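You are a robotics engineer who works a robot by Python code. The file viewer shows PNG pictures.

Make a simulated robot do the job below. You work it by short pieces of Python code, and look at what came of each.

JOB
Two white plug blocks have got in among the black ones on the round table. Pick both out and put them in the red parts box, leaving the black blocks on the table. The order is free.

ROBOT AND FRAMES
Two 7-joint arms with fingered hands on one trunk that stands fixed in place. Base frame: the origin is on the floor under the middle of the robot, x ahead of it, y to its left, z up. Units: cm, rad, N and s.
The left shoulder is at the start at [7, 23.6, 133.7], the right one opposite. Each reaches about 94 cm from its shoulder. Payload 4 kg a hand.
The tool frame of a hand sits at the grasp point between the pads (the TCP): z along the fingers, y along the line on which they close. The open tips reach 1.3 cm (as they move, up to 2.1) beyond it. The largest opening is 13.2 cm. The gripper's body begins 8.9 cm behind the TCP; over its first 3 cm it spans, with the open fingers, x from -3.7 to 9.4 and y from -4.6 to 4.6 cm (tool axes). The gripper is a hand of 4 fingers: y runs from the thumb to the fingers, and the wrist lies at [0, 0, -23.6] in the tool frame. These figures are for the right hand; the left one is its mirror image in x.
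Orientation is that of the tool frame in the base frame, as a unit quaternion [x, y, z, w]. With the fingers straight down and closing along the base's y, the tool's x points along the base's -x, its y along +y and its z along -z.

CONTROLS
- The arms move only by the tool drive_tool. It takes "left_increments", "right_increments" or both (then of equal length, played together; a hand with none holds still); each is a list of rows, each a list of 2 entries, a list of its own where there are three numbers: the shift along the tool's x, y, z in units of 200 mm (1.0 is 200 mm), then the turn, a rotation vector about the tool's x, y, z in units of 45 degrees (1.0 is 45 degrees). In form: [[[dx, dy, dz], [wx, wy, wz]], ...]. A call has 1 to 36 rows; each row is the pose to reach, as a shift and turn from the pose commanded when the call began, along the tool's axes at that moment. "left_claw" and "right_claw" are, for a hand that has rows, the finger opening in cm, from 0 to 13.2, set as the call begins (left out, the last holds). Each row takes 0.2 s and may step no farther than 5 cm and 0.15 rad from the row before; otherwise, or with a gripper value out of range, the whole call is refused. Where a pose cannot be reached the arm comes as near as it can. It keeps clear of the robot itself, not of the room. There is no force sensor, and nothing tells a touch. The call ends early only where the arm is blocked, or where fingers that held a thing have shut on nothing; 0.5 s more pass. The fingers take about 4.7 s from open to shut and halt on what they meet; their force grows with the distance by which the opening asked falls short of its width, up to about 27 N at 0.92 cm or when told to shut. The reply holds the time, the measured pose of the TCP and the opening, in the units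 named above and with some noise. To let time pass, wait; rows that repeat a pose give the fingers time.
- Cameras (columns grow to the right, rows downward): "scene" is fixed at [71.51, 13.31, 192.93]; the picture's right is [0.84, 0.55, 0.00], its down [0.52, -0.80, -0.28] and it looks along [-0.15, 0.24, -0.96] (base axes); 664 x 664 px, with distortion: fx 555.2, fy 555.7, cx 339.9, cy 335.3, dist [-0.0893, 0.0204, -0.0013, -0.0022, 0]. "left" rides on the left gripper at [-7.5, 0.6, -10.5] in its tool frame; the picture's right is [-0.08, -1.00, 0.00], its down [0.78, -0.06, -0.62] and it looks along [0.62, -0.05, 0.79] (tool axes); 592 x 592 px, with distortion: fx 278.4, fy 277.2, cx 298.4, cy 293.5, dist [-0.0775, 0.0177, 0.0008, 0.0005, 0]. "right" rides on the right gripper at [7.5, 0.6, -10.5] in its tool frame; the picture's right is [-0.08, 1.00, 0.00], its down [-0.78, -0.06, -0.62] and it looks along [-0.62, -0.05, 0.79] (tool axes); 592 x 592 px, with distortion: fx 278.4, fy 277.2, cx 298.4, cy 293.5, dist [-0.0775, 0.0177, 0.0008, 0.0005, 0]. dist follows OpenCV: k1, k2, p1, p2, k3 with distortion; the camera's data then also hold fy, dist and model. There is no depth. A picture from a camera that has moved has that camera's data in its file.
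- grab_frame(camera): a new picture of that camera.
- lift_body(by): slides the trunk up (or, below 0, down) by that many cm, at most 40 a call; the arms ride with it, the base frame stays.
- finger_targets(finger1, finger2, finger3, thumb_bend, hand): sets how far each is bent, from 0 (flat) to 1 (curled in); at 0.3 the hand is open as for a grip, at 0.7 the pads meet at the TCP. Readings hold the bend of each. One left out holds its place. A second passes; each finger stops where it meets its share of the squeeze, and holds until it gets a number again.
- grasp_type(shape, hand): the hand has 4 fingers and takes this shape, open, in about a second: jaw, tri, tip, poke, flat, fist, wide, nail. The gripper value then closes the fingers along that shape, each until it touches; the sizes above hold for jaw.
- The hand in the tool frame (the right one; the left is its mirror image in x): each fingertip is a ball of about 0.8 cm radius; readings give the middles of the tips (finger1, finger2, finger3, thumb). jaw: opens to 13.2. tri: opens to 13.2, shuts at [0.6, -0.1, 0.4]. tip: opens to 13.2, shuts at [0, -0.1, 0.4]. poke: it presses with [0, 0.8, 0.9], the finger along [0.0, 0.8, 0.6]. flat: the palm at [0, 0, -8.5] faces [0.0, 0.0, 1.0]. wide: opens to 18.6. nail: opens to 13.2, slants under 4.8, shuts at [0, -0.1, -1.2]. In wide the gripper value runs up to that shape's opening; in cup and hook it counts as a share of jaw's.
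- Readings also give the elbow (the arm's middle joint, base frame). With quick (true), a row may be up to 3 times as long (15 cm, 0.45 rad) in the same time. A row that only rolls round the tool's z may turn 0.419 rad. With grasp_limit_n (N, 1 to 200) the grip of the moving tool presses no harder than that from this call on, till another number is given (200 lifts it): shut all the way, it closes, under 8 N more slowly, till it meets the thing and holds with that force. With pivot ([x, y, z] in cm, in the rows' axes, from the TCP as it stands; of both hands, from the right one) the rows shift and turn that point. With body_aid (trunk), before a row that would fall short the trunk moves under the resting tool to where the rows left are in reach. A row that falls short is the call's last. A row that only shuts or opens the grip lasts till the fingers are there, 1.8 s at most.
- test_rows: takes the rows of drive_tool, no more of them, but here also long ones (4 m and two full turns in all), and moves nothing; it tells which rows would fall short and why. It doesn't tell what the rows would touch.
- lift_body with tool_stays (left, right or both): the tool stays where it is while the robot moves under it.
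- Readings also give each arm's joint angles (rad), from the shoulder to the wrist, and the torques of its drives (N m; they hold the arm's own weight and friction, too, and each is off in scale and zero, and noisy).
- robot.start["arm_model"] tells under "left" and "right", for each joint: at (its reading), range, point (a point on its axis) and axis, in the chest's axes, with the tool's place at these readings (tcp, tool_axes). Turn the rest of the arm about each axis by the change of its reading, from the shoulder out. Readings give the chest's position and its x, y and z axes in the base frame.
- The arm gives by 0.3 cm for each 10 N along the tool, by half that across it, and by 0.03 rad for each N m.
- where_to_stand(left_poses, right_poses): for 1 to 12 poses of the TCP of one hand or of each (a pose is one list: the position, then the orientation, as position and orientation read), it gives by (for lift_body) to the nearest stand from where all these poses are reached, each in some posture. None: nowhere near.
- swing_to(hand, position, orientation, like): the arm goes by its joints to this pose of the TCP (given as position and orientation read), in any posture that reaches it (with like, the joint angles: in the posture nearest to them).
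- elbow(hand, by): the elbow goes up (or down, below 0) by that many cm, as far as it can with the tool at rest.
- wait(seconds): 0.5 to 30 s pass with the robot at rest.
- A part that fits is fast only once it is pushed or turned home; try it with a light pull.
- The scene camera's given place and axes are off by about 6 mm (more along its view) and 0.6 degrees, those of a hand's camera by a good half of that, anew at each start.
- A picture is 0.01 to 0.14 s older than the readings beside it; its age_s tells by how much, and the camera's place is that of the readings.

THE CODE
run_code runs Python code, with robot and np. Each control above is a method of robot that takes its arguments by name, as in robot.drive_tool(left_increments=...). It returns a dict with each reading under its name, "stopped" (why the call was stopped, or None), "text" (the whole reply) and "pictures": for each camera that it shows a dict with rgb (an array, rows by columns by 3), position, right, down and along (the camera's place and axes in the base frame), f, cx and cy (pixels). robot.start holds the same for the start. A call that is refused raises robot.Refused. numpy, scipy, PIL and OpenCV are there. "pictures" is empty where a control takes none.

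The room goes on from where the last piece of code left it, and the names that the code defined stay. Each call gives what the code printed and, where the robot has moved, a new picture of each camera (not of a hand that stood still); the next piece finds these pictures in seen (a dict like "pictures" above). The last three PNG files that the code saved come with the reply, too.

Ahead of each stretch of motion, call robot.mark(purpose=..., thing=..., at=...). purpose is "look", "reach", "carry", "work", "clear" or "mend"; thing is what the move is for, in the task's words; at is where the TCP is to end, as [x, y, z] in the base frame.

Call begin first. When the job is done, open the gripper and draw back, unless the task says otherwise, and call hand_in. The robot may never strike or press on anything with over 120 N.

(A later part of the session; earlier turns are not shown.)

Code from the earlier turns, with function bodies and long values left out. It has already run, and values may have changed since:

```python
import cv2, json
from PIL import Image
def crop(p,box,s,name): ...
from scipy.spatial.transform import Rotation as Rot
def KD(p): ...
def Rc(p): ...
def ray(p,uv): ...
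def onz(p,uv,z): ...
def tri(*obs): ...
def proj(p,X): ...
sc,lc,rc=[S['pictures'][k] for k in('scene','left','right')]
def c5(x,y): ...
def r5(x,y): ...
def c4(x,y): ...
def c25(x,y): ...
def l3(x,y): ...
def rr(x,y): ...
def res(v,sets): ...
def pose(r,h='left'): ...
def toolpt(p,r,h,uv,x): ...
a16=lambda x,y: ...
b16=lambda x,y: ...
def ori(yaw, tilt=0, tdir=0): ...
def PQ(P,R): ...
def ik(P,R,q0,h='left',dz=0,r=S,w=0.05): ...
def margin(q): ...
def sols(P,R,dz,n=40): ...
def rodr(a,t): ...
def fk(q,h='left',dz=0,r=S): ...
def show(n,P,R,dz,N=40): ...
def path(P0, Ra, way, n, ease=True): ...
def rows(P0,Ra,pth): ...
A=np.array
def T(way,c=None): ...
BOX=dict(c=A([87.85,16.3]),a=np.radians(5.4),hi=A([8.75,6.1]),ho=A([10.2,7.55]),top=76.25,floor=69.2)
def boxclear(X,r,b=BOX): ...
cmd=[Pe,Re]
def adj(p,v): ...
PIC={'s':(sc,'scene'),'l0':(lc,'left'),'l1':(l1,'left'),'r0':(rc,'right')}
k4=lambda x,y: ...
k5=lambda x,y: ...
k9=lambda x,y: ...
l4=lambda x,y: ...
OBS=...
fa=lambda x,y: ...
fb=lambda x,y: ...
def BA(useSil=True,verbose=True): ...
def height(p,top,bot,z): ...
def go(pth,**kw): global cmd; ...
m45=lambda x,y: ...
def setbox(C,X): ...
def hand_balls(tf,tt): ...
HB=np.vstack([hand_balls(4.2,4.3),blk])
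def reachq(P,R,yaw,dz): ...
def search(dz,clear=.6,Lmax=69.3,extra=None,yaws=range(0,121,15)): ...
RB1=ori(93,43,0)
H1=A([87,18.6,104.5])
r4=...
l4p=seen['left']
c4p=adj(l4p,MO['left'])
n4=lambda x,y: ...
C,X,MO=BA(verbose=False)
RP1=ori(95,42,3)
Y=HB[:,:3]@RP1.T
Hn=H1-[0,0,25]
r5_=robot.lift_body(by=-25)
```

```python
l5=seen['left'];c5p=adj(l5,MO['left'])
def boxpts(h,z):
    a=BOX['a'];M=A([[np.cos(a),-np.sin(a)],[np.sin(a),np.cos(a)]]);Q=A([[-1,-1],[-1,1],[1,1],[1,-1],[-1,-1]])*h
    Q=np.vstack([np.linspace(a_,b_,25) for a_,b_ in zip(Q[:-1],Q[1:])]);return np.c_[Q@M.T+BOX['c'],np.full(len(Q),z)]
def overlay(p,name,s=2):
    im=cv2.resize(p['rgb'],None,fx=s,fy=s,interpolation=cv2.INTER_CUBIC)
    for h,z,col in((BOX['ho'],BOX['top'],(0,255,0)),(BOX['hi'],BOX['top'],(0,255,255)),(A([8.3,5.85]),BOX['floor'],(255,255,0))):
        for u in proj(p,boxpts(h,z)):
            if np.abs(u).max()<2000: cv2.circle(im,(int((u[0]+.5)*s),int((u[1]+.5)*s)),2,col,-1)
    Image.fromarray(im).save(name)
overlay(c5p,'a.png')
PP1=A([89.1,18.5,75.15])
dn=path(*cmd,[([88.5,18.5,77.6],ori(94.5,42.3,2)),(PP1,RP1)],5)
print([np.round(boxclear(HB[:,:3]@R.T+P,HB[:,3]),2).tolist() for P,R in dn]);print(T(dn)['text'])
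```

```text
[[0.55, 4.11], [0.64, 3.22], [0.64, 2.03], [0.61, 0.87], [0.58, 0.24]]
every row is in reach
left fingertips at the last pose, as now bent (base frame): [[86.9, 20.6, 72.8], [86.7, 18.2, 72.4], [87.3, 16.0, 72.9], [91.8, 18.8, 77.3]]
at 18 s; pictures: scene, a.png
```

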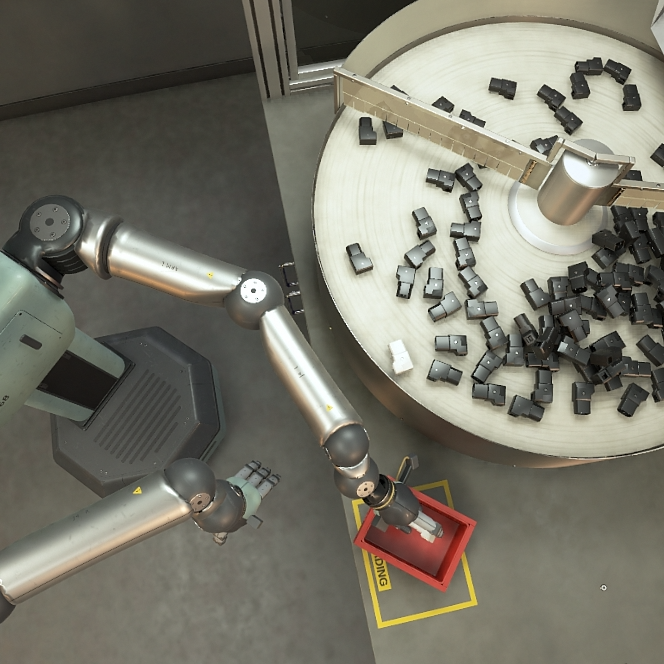

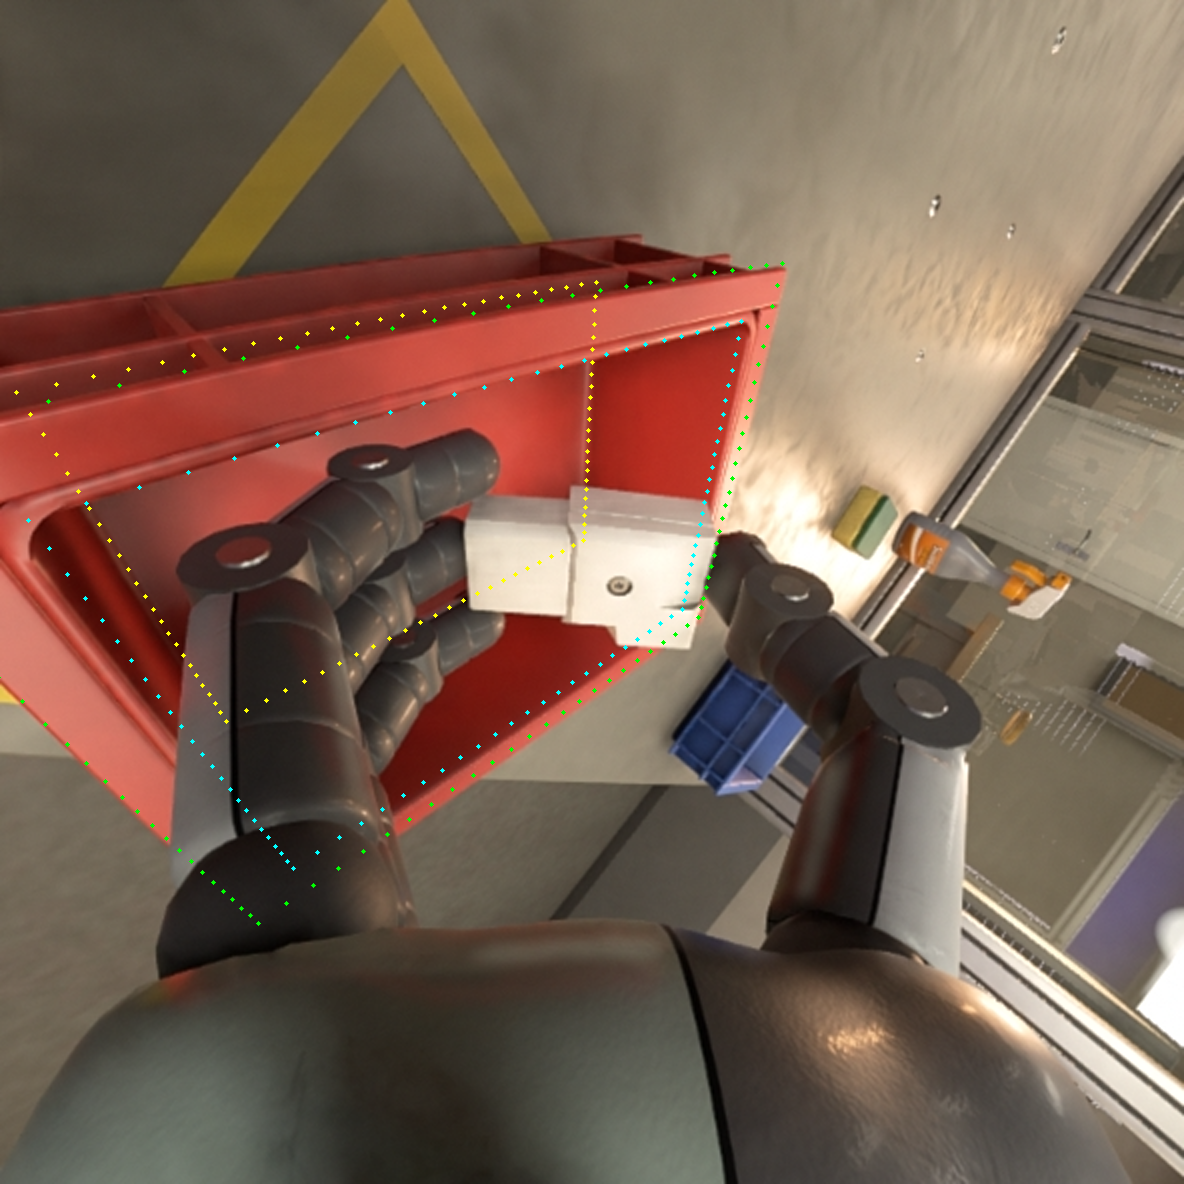

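```python
PP1=A([89.1,18.5,75.05])
r6=go(path(*cmd,[([88.5,18.5,77.6],ori(94.5,42.3,2)),(PP1,RP1)],5))
if r6['stopped'] is None and np.linalg.norm(A(r6['left_position'])-PP1)<.7:
    robot.mark(purpose='clear',thing='first white plug block',at=PP1.tolist())
    r7=go([(PP1,RP1)],left_claw=6.9)
```

```text
stopped: None
time_s: 19.6
left_position: [89.14, 18.41, 75.24]
left_orientation: [0.688, -0.631, 0.254, -0.254]
left_width: 4.9
left_shape: jaw
left_bend: [0.56, 0.53, 0.56, 0.56]
left_fingertips: [[-2.3, 3.11, 0.5], [-0.01, 3.7, 0.59], [2.3, 3.14, 0.5], [-0.02, -3.44, 0.47]]
left_joint angles: [1.407, 0.185, -1.532, 0.546, -0.724, -0.33, -1.29]
left_joint torques: [27.67, 0.21, 4.73, -0.28, 1.39, -0.18, -0.04]
left_elbow: [41.41, 26.8, 103.22]
left joints allow a turn about the tool's z of: [2.443, -6.283]
trunk travel left (down, up): [-56.6, 37.4]
chest position: [0.52, 0.04, 108.47]
chest axes: [[1.0, 0.0, -0.0048], [0.0, 1.0, -0.0006], [0.0048, 0.0006, 1.0]]
stopped: None
time_s: 21.9
left_position: [89.11, 18.38, 75.22]
left_orientation: [0.688, -0.631, 0.254, -0.254]
left_width: 6.94
left_shape: jaw
left_bend: [0.49, 0.49, 0.49, 0.48]
left_fingertips: [[-2.35, 4.24, 0.52], [0.02, 4.32, 0.53], [2.33, 4.26, 0.41], [-0.04, -4.44, 0.45]]
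left_joint angles: [1.407, 0.194, -1.532, 0.564, -0.724, -0.337, -1.283]
left_joint torques: [26.61, 0.02, 5.32, -0.01, 1.29, -0.07, 0.01]
left_elbow: [41.33, 27.2, 103.08]
left joints allow a turn about the tool's z of: [2.443, -6.283]
trunk travel left (down, up): [-56.6, 37.4]
chest position: [0.51, 0.06, 108.47]
chest axes: [[1.0, 0.0, -0.0047], [0.0, 1.0, -0.0008], [0.0047, 0.0008, 1.0]]
at 22 s; pictures: scene, left
```

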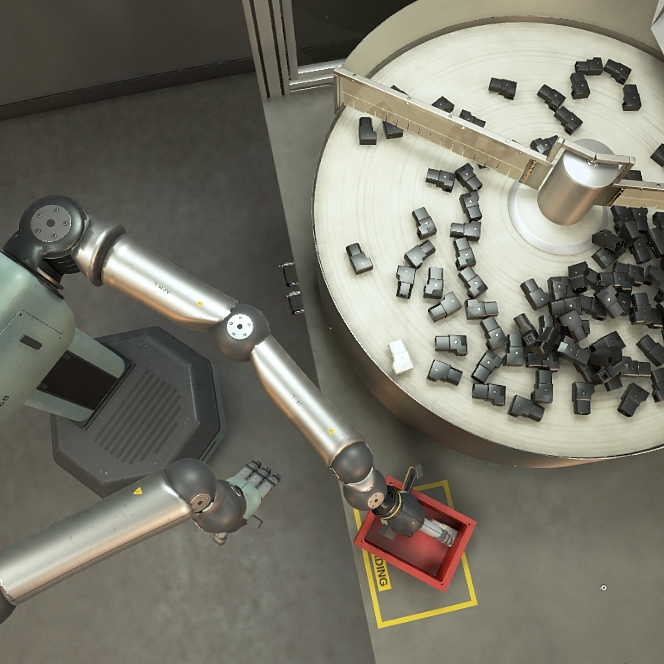

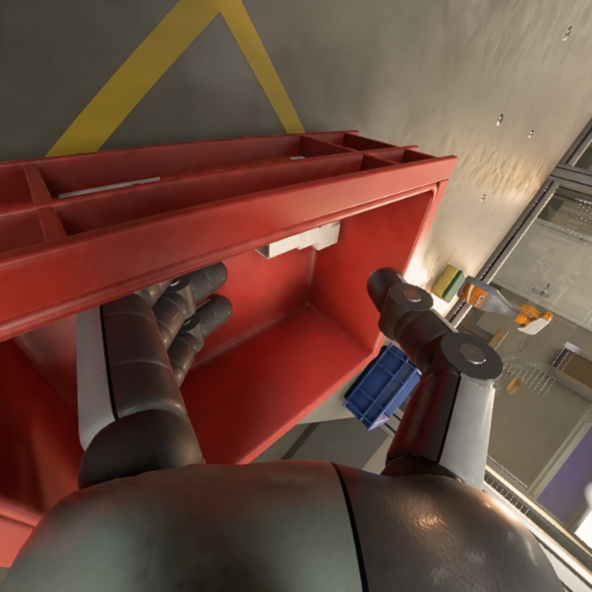

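```python
W2=A([onz(C['s'],b16(*q),95.28-dz) for q,dz in[((228,212),.15),((415,150),.15),((612,590),.3),((337,698),0),((518,337),0),((277,402),0)]]);print(W2.round(2))
W1s=A([onz(C['s'],a16(*q),95.28-dz) for q,dz in[((187,225),.15),((340,122),.15),((625,440),.3),((400,590),0)]]);print(W1s.round(2))
for W in(W1s,W2):
    d=W[2]-W[1];e=W[2]-W[3];f=W[1]-W[0];print(np.degrees([np.arctan2(d[1],d[0]),np.arctan2(e[1],e[0]),np.arctan2(f[1],f[0])]).round(1),((W[0]+W[1])/2).round(2))
yaw2=53.8;u=A([np.sin(np.radians(yaw2)),-np.cos(np.radians(yaw2)),0]);G2=(W2[0]+W2[1])/2+2.85*u;G2[2]=94.8;print(G2)
off=Rot.from_euler('z',yaw2-69.8,degrees=True).apply(A([41.25,62.4,0])-X['Aw1']);print(X['Aw2']+off)
for dz in(20,25,30):
    q=A(r7['left_joint angles'])
    for P,R in(([89.1,18.5,75+dz],RP1),([78,30,103],ori(72,24,0)),(G2+[0,0,5],ori(yaw2,5,0)),(G2,ori(yaw2))):
        q,e=ik(A(P,float),R,q,dz=dz,r=r7);print(dz,q.round(2),round(e,2))
```

```text
[[63.07 41.62 95.13]
 [64.48 43.42 95.13]
 [69.03 40.26 94.98]
 [67.09 37.44 95.28]
 [66.62 42.12 95.28]
 [64.72 39.98 95.28]]
[[38.1  62.22 95.13]
 [38.9  64.5  95.13]
 [44.25 62.72 94.98]
 [43.14 59.3  95.28]]
[-18.4  71.9  70.7] [38.5  63.36 95.13]
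[-34.7  55.5  51.9] [63.77 42.52 95.13]
[66.07418477 40.83730157 94.8       ]
[66.07006705 40.92257657  0.04143475]
20 [ 1.4   0.16 -1.54  0.49 -0.71 -0.31 -1.31] 0.0
20 [ 1.62  0.54 -1.54  0.92 -1.24 -0.15 -1.54] 0.0
20 [ 1.72  0.71 -1.8   0.99 -1.44  0.14 -1.93] 0.0
20 [ 1.63  0.58 -1.88  0.75 -1.42  0.23 -2.03] 0.0
25 [ 1.4   0.16 -1.54  0.49 -0.71 -0.31 -1.31] 0.0
25 [ 1.54  0.54 -1.57  0.92 -1.15 -0.16 -1.54] 0.0
25 [ 1.57  0.72 -1.67  0.95 -1.41  0.04 -1.97] 0.0
25 [ 1.5   0.56 -1.76  0.65 -1.39  0.14 -2.09] 0.0
30 [ 1.4   0.16 -1.54  0.49 -0.71 -0.31 -1.31] 0.0
30 [ 1.47  0.53 -1.6   0.89 -1.06 -0.16 -1.56] 0.0
30 [ 1.5   0.7  -1.71  0.92 -1.3   0.05 -1.97] 0.0
30 [ 1.44  0.5  -1.86  0.56 -1.28  0.23 -2.09] 0.0
at 22 s; pictures: none, as the robot has not moved
```

```python
robot.mark(purpose='clear',thing='red parts box',at=[89.1,18.5,102.1])
r8=robot.lift_body(by=27);print(r8['stopped'],r8['left_position']);cmd[0]=cmd[0]+[0,0,27]
g=robot.grab_frame(camera='left');l8=g['pictures']['left'];overlay(adj(l8,MO['left']),'a.png')
G2=A([66.1,40.87,94.8]);RG2=ori(yaw2)
app=path(*cmd,[([77,31,103.5],ori(73,22,0)),(G2+[1,-.9,6.8],ori(yaw2+2,5,0)),(G2+[0,0,4],ori(yaw2,2,0))],17)
t=T(app+[(G2,RG2)]);print(t['text'])
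if 'every row' in t['text'] and r8['stopped'] is None:
    robot.mark(purpose='reach',thing='second white plug block',at=G2.tolist())
    r9=go(app,left_claw=7.4)
```

```text
None [89.07, 18.54, 102.15]
every row is in reach
left fingertips at the last pose, as now bent (base frame): [[64.0, 45.2, 94.4], [62.6, 43.4, 94.4], [61.3, 41.5, 94.4], [69.6, 38.2, 94.6]]
stopped: None
time_s: 30.1
left_position: [66.1, 40.77, 99.03]
left_orientation: [-0.453, 0.892, -0.007, 0.015]
left_width: 7.28
left_shape: jaw
left_bend: [0.48, 0.48, 0.48, 0.48]
left_fingertips: [[-2.27, 4.5, 0.55], [0.0, 4.51, 0.44], [2.23, 4.52, 0.52], [-0.02, -4.68, 0.31]]
left_joint angles: [1.628, 0.648, -1.941, 0.916, -1.292, 0.225, -1.902]
left_joint torques: [24.01, -0.57, 6.42, -2.13, -0.07, -0.09, 0.09]
left_elbow: [36.68, 42.28, 136.52]
left joints allow a turn about the tool's z of: [1.396, -5.061]
trunk travel left (down, up): [-83.6, 10.4]
chest position: [0.53, 0.18, 135.84]
chest axes: [[1.0, 0.0, -0.0044], [0.0, 1.0, -0.0016], [0.0044, 0.0016, 1.0]]
at 30 s; pictures: scene, right, left, a.png
```

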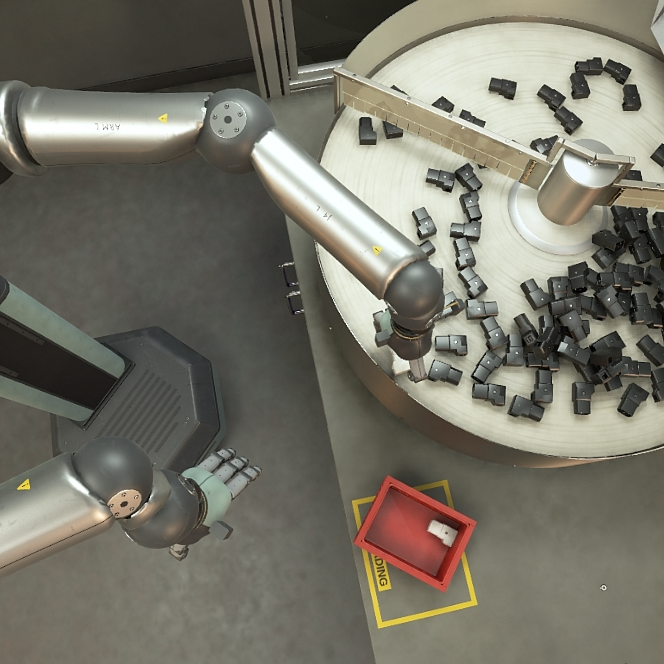

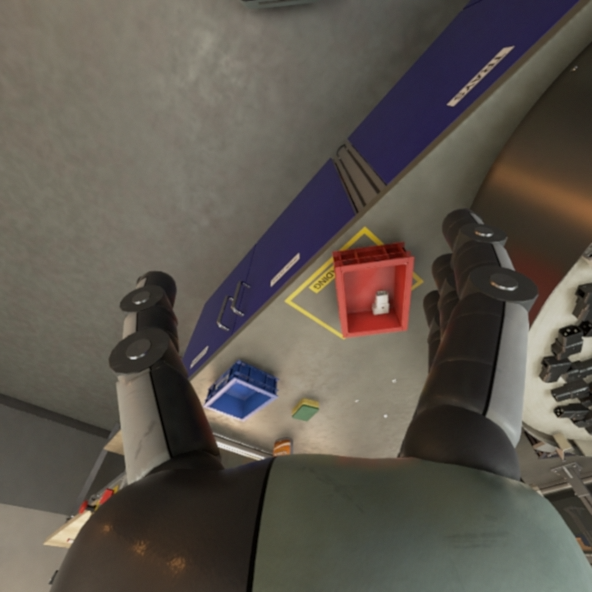

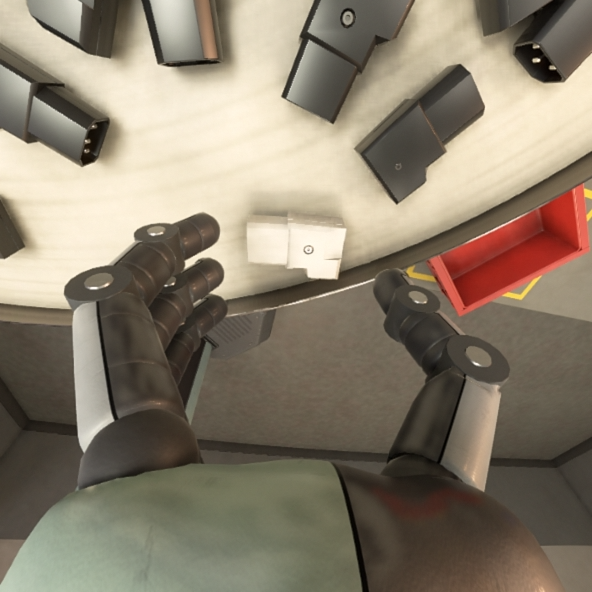

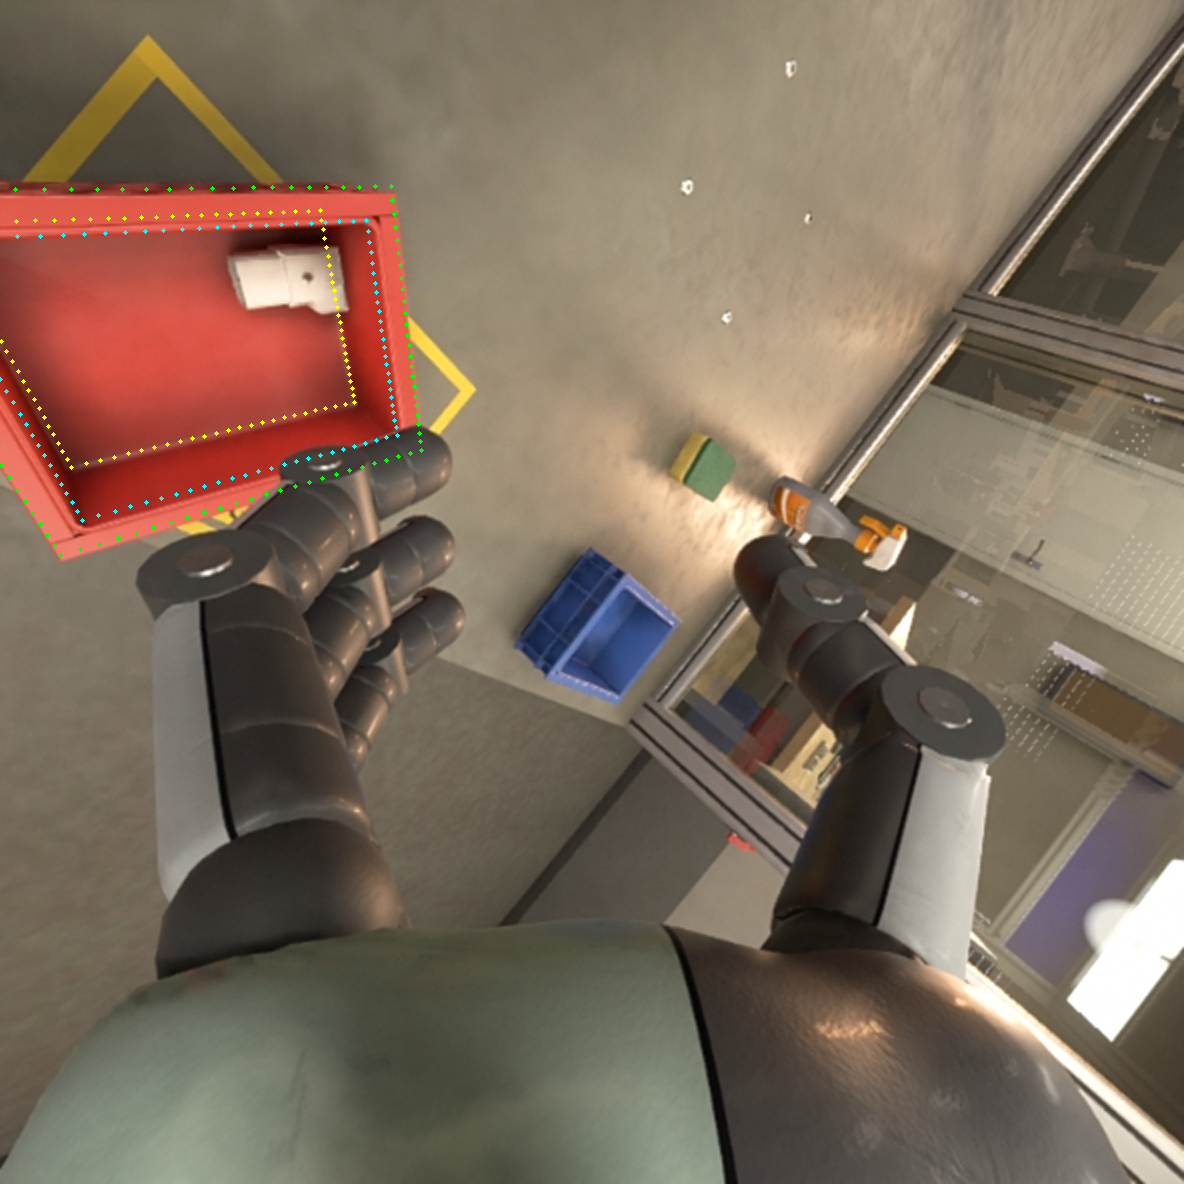

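```python
l9=seen['left'];c9=adj(l9,MO['left'])
print(tri((c9,(308.3,249.3)),(C['l1'],OBS['Aw2']['l1']),(C['s'],OBS['Aw2']['s'])),onz(c9,(308.3,249.3),95.3))
W=A([onz(c9,q,95.3-dz) for q,dz in[((247,222),.15),((248.5,263),.15),((290,223),0),((287.5,267),0),((346.5,228.5),.3),((336.5,278.5),0)]]);print(((W-G2)@RG2).round(2))
print('wall',[((onz(c9,q,94.7)-G2)@RG2).round(2).tolist() for q in[(330,293),(372,279),(410,267),(440,252)]])
print('black',[((onz(c9,q,95.3)-G2)@RG2).round(2).tolist() for q in[(397,204),(361,153)]])
crop(l9,(230,180,450,310),5,'a.png')
c8=adj(l8,MO['left']);B1=A([onz(c8,(x/2-.5,y/2-.5),72.65) for x,y in[(236,259),(248,309),(339,248),(347,311)]]);print(B1.round(2))
```

```text
(array([66.6 , 40.38, 95.35]), [0.09, 0.07, 0.05]) [66.60159979 40.26641126 95.3       ]
[[-1.26  2.84 -0.35]
 [ 1.43  2.83 -0.35]
 [-1.4   0.42 -0.5 ]
 [ 1.49  0.41 -0.5 ]
 [-1.15 -2.89 -0.2 ]
 [ 2.17 -2.77 -0.5 ]]
wall [[3.79, -2.65, 0.1], [2.46, -5.33, 0.1], [1.36, -7.67, 0.1], [0.12, -9.32, 0.1]]
black [[-2.91, -5.36, -0.5], [-5.31, -2.85, -0.5]]
[[89.05 20.73 72.65]
 [89.23 18.2  72.65]
 [94.64 21.44 72.65]
 [94.82 17.95 72.65]]
at 30 s; pictures: a.png
```

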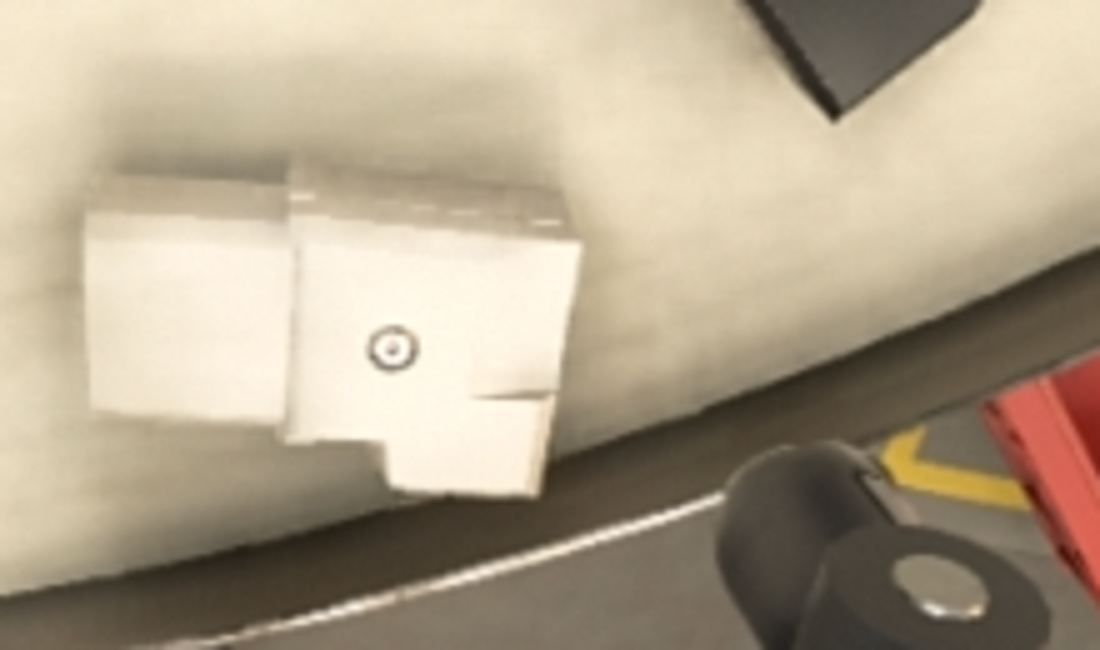

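```python
G2c=A([66.08,40.88,94.68])
r10=go(path(*cmd,[(G2c,RG2)],5),left_claw=6.9)
if r10['stopped'] is None and abs(r10['left_position'][2]-94.85)<.25:
    r11=go([(G2c,RG2)],left_claw=4.8,grasp_limit_n=15)
```

```text
stopped: None
time_s: 31.4
left_position: [66.14, 40.79, 94.95]
left_orientation: [-0.453, 0.892, -0.002, 0.002]
left_width: 6.87
left_shape: jaw
left_bend: [0.49, 0.49, 0.49, 0.49]
left_fingertips: [[-2.34, 4.29, 0.52], [-0.03, 4.21, 0.5], [2.29, 4.19, 0.46], [0.01, -4.45, 0.31]]
left_joint angles: [1.546, 0.576, -1.972, 0.78, -1.246, 0.272, -1.948]
left_joint torques: [24.28, 1.07, 5.47, -2.48, 0.1, -0.1, 0.07]
left_elbow: [37.57, 40.02, 133.77]
left joints allow a turn about the tool's z of: [1.396, -5.236]
trunk travel left (down, up): [-83.6, 10.4]
chest position: [0.55, 0.18, 135.84]
chest axes: [[1.0, 0.0, -0.0045], [0.0, 1.0, -0.0016], [0.0045, 0.0016, 1.0]]
stopped: None
time_s: 32.9
left_position: [66.14, 40.78, 94.98]
left_orientation: [-0.453, 0.892, -0.003, 0.003]
left_width: 4.68
left_shape: jaw
left_bend: [0.59, 0.52, 0.59, 0.56]
left_fingertips: [[-2.3, 2.53, 0.37], [0.02, 3.8, 0.62], [2.29, 2.64, 0.46], [-0.01, -3.2, 0.3]]
left_joint angles: [1.548, 0.576, -1.97, 0.782, -1.246, 0.271, -1.948]
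left_joint torques: [24.03, 0.86, 5.12, -2.87, -0.05, -0.02, 0.07]
left_elbow: [37.81, 40.16, 134.14]
left joints allow a turn about the tool's z of: [1.396, -5.236]
trunk travel left (down, up): [-83.6, 10.4]
chest position: [0.54, 0.17, 135.84]
chest axes: [[1.0, 0.0, -0.0045], [0.0, 1.0, -0.0015], [0.0045, 0.0015, 1.0]]
at 33 s; pictures: scene, left
```

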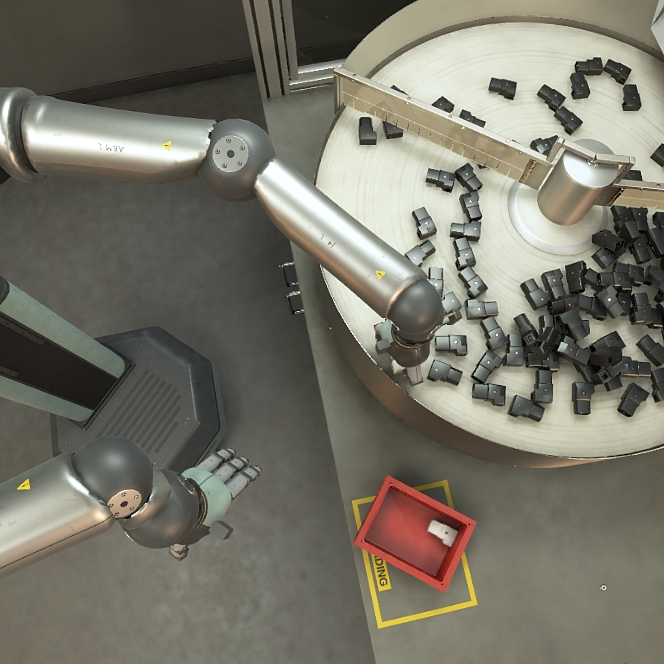

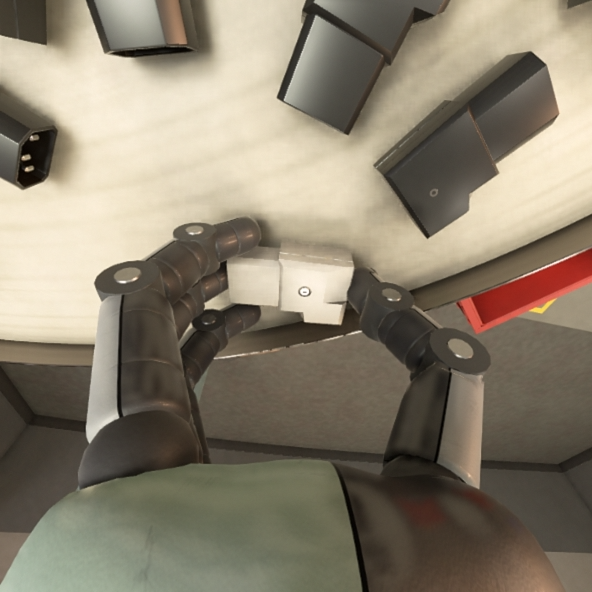

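```python
PP2=A([88.8,15.1,75.05]);RP2=ori(95,42,2);H2=PP2+[0,0,27]
print([np.round(boxclear(HB[:,:3]@RP2.T+PP2+[0,0,h],HB[:,3]),2).tolist() for h in(0,1,2,3,4,6)])
carry=path(*cmd,[(G2c+[.3,0,4],ori(55,4,0)),([73,33,102.5],ori(70,22,0)),(H2,RP2)],19)
t=T(carry);print(t['text'])
if 'every row' in t['text']:
    robot.mark(purpose='carry',thing='second white plug block',at=PP2.tolist())
    r12=go(carry)
    P,R=pose(r12);print([np.round(boxclear(HB[:,:3]@R.T+P+[0,0,h-27],HB[:,3]),2).tolist() for h in(0,1,2,3,4,6)])
```

```text
[[1.07, 0.11], [1.16, 1.11], [1.16, 2.11], [1.17, 3.11], [1.17, 4.11], [1.35, 6.11]]
every row is in reach
left fingertips at the last pose, as now bent (base frame): [[86.9, 17.2, 100.1], [86.3, 14.8, 99.2], [87.3, 12.6, 100.2], [91.3, 15.3, 104.1]]
stopped: None
time_s: 37.5
left_position: [88.68, 14.97, 102.18]
left_orientation: [0.688, -0.632, 0.255, -0.248]
left_width: 4.94
left_shape: jaw
left_bend: [0.57, 0.53, 0.57, 0.55]
left_fingertips: [[-2.36, 3.02, 0.47], [-0.01, 3.62, 0.48], [2.3, 2.97, 0.43], [0.03, -3.48, 0.31]]
left_joint angles: [1.436, 0.133, -1.658, 0.559, -0.726, -0.291, -1.148]
left_joint torques: [27.28, 0.65, 4.79, -0.7, 1.31, -0.27, 0.02]
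left_elbow: [41.8, 24.99, 130.73]
left joints allow a turn about the tool's z of: [2.618, -5.061]
trunk travel left (down, up): [-83.6, 10.4]
chest position: [0.69, 0.08, 135.91]
chest axes: [[1.0, 0.0, -0.0048], [0.0, 1.0, -0.0007], [0.0048, 0.0007, 1.0]]
[[0.99, 0.25], [1.07, 1.25], [1.07, 2.25], [1.07, 3.25], [1.07, 4.25], [1.31, 6.25]]
at 38 s; pictures: scene, left
```

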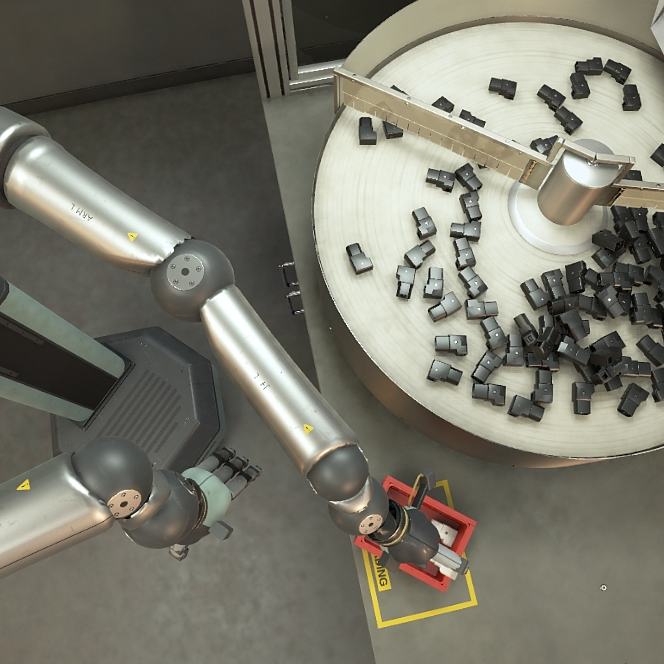

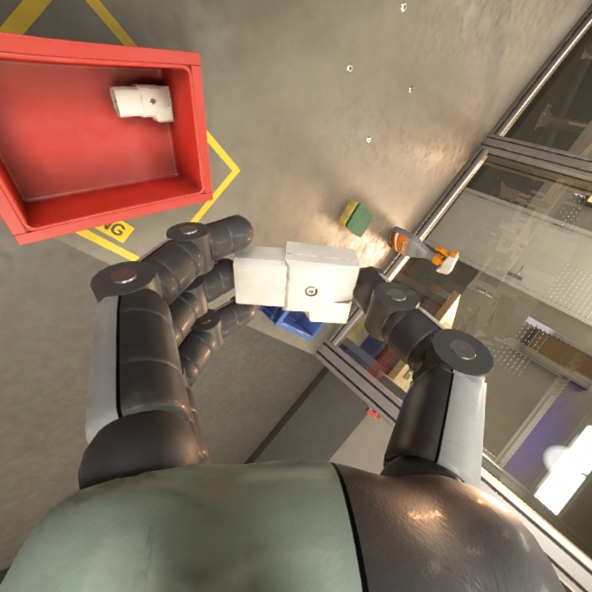

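```python
r13=robot.lift_body(by=-27);print(r13['stopped'],r13['left_position']);cmd[0]=cmd[0]-[0,0,27]
if r13['stopped'] is None and np.linalg.norm(A(r13['left_position'])-PP2)<.7:
    robot.mark(purpose='clear',thing='second white plug block',at=PP2.tolist())
    r14=go([(cmd[0],cmd[1])],left_claw=6.9)
```

```text
None [88.75, 15.02, 75.3]
stopped: None
time_s: 42.9
left_position: [88.67, 14.95, 75.29]
left_orientation: [0.688, -0.632, 0.255, -0.25]
left_width: 6.83
left_shape: jaw
left_bend: [0.5, 0.49, 0.5, 0.49]
left_fingertips: [[-2.3, 4.09, 0.52], [-0.02, 4.41, 0.51], [2.34, 4.22, 0.56], [0.0, -4.27, 0.4]]
left_joint angles: [1.443, 0.127, -1.681, 0.552, -0.726, -0.276, -1.133]
left_joint torques: [26.95, 0.3, 4.87, -1.03, 1.19, -0.28, 0.05]
left_elbow: [41.61, 25.01, 104.41]
left joints allow a turn about the tool's z of: [2.618, -5.061]
trunk travel left (down, up): [-56.6, 37.4]
chest position: [0.49, 0.06, 108.72]
chest axes: [[1.0, 0.0, -0.0047], [0.0, 1.0, -0.0006], [0.0047, 0.0006, 1.0]]
at 43 s; pictures: scene, right, left
```

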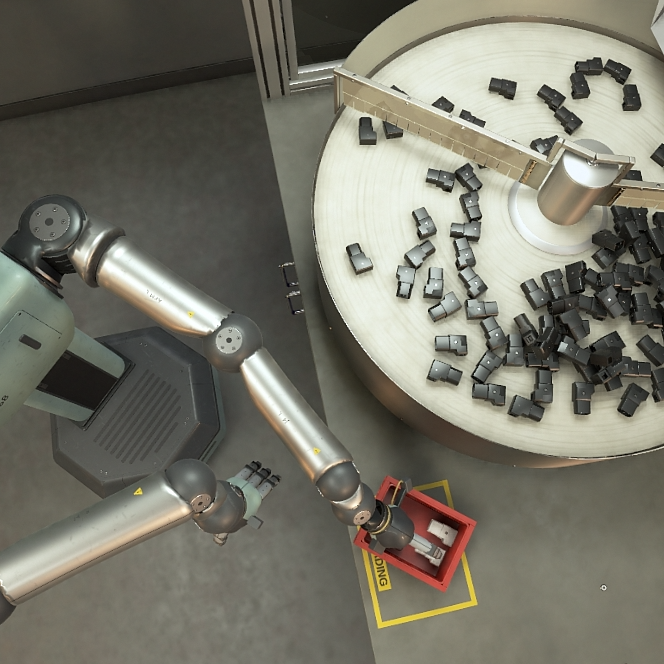

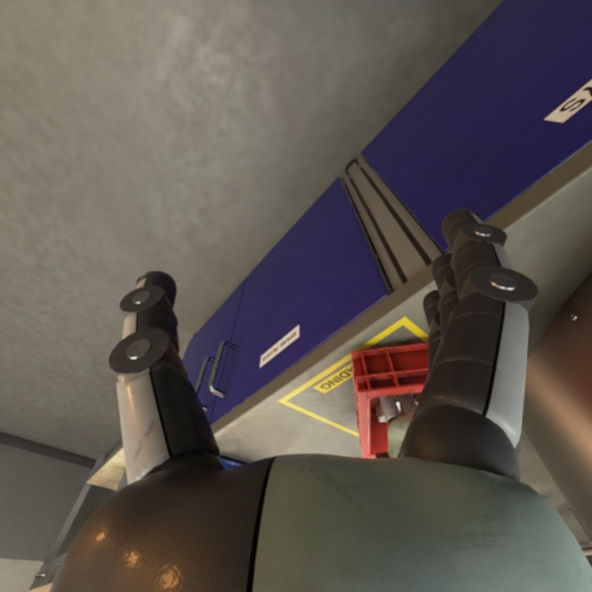

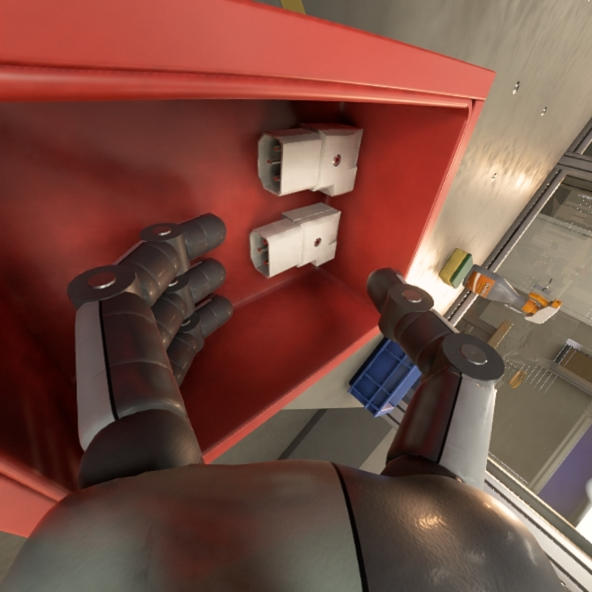

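```python
E=A([82,17,96.])
up=path(*cmd,[(cmd[0]+[-.3,.1,6],RP2),(E,RP2)],12)
t=T(up);print(t['text'])
if 'every row' in t['text']:
    robot.mark(purpose='clear',thing='red parts box',at=E.tolist())
    r15=go(up,left_claw=13.2)
sf=robot.grab_frame(camera='scene')['pictures']['scene']
d=np.abs(sf['rgb'].astype(int)-sc['rgb'].astype(int)).max(2)
Image.fromarray(np.clip(d*3,0,255).astype(np.uint8)).resize((996,996)).save('a.png')
```

```text
every row is in reach
left fingertips at the last pose, as now bent (base frame): [[79.0, 18.9, 92.9], [79.1, 16.6, 92.9], [79.3, 14.3, 93.1], [85.4, 17.3, 98.8]]
stopped: None
time_s: 46.3
left_position: [81.8, 16.81, 96.3]
left_orientation: [0.688, -0.632, 0.255, -0.25]
left_width: 13.15
left_shape: jaw
left_bend: [0.3, 0.3, 0.3, 0.3]
left_fingertips: [[-2.24, 7.32, 0.45], [-0.03, 7.44, 0.42], [2.27, 7.41, 0.52], [0.0, -7.55, 0.41]]
left_joint angles: [1.751, 0.412, -1.501, 1.126, -1.204, -0.398, -0.866]
left_joint torques: [24.59, -0.54, 7.93, -0.98, 1.03, -0.34, 0.01]
left_elbow: [39.55, 34.84, 115.14]
left joints allow a turn about the tool's z of: [2.618, -6.283]
trunk travel left (down, up): [-56.6, 37.4]
chest position: [0.46, 0.09, 108.72]
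chest axes: [[1.0, 0.0, -0.0045], [0.0, 1.0, -0.0008], [0.0045, 0.0008, 1.0]]
at 46 s; pictures: scene, left, a.png
```

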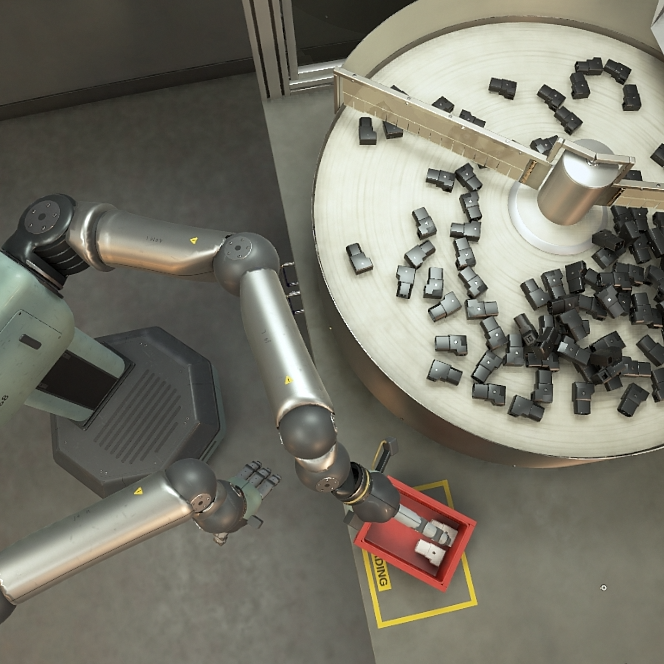

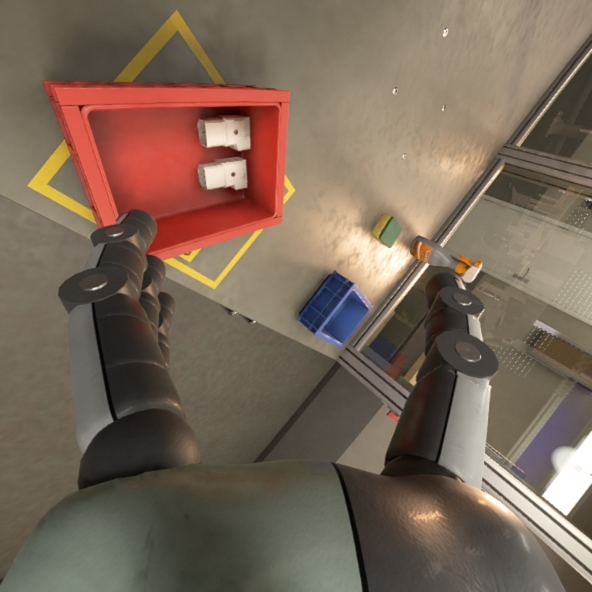

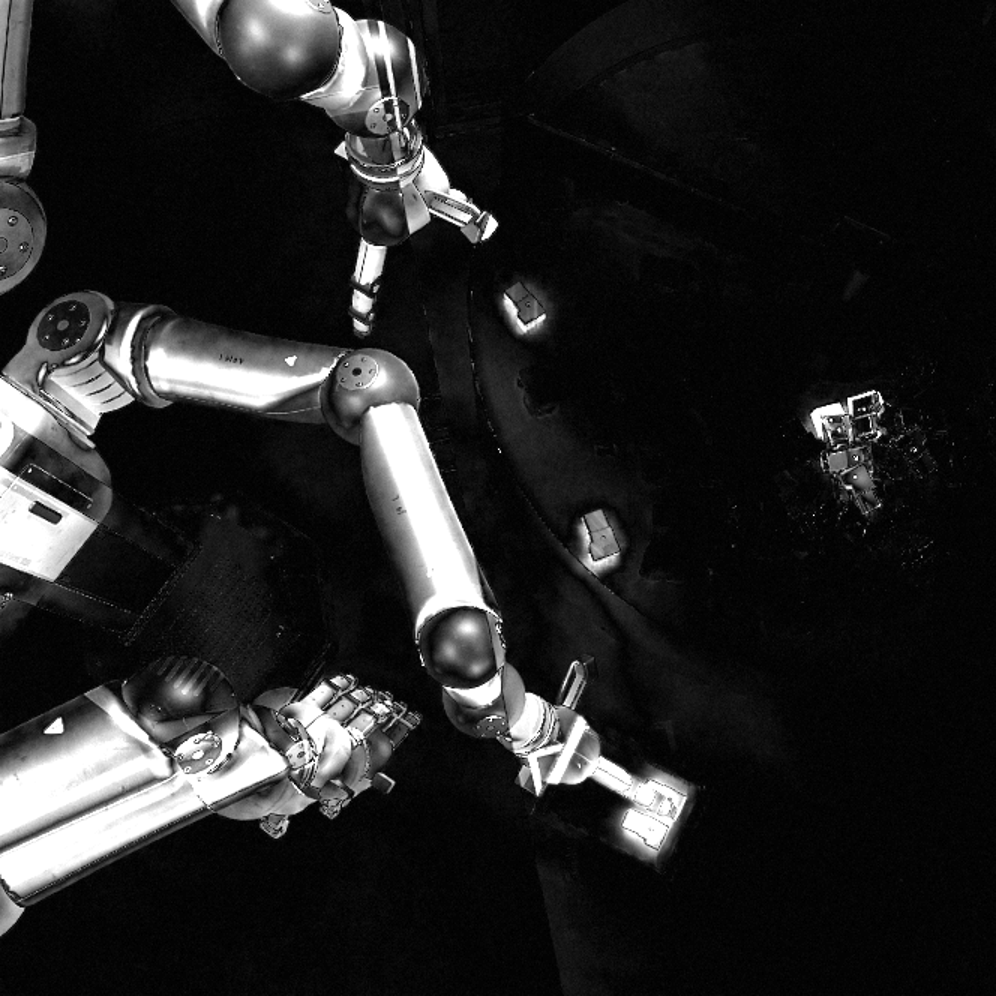

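```python
im=np.hstack([sc['rgb'][240:360,515:635],sf['rgb'][240:360,515:635]])
crop(im,(0,0,240,120),6,'a.png');print(onz(C['s'],(565,290),96).round(1))
```

```text
[85.7 68.4 96. ]
at 46 s; pictures: a.png
```

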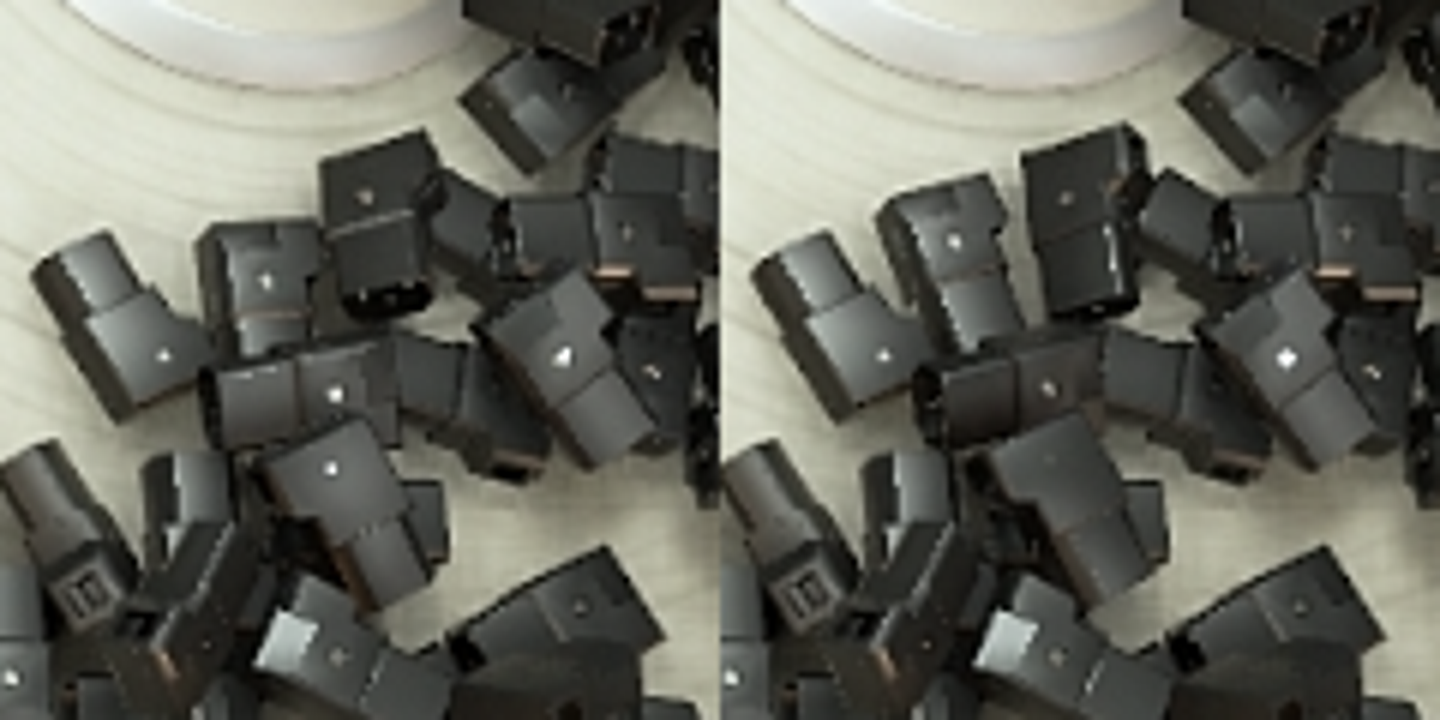

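Request:
hand_in()

```text
Handed in.
```

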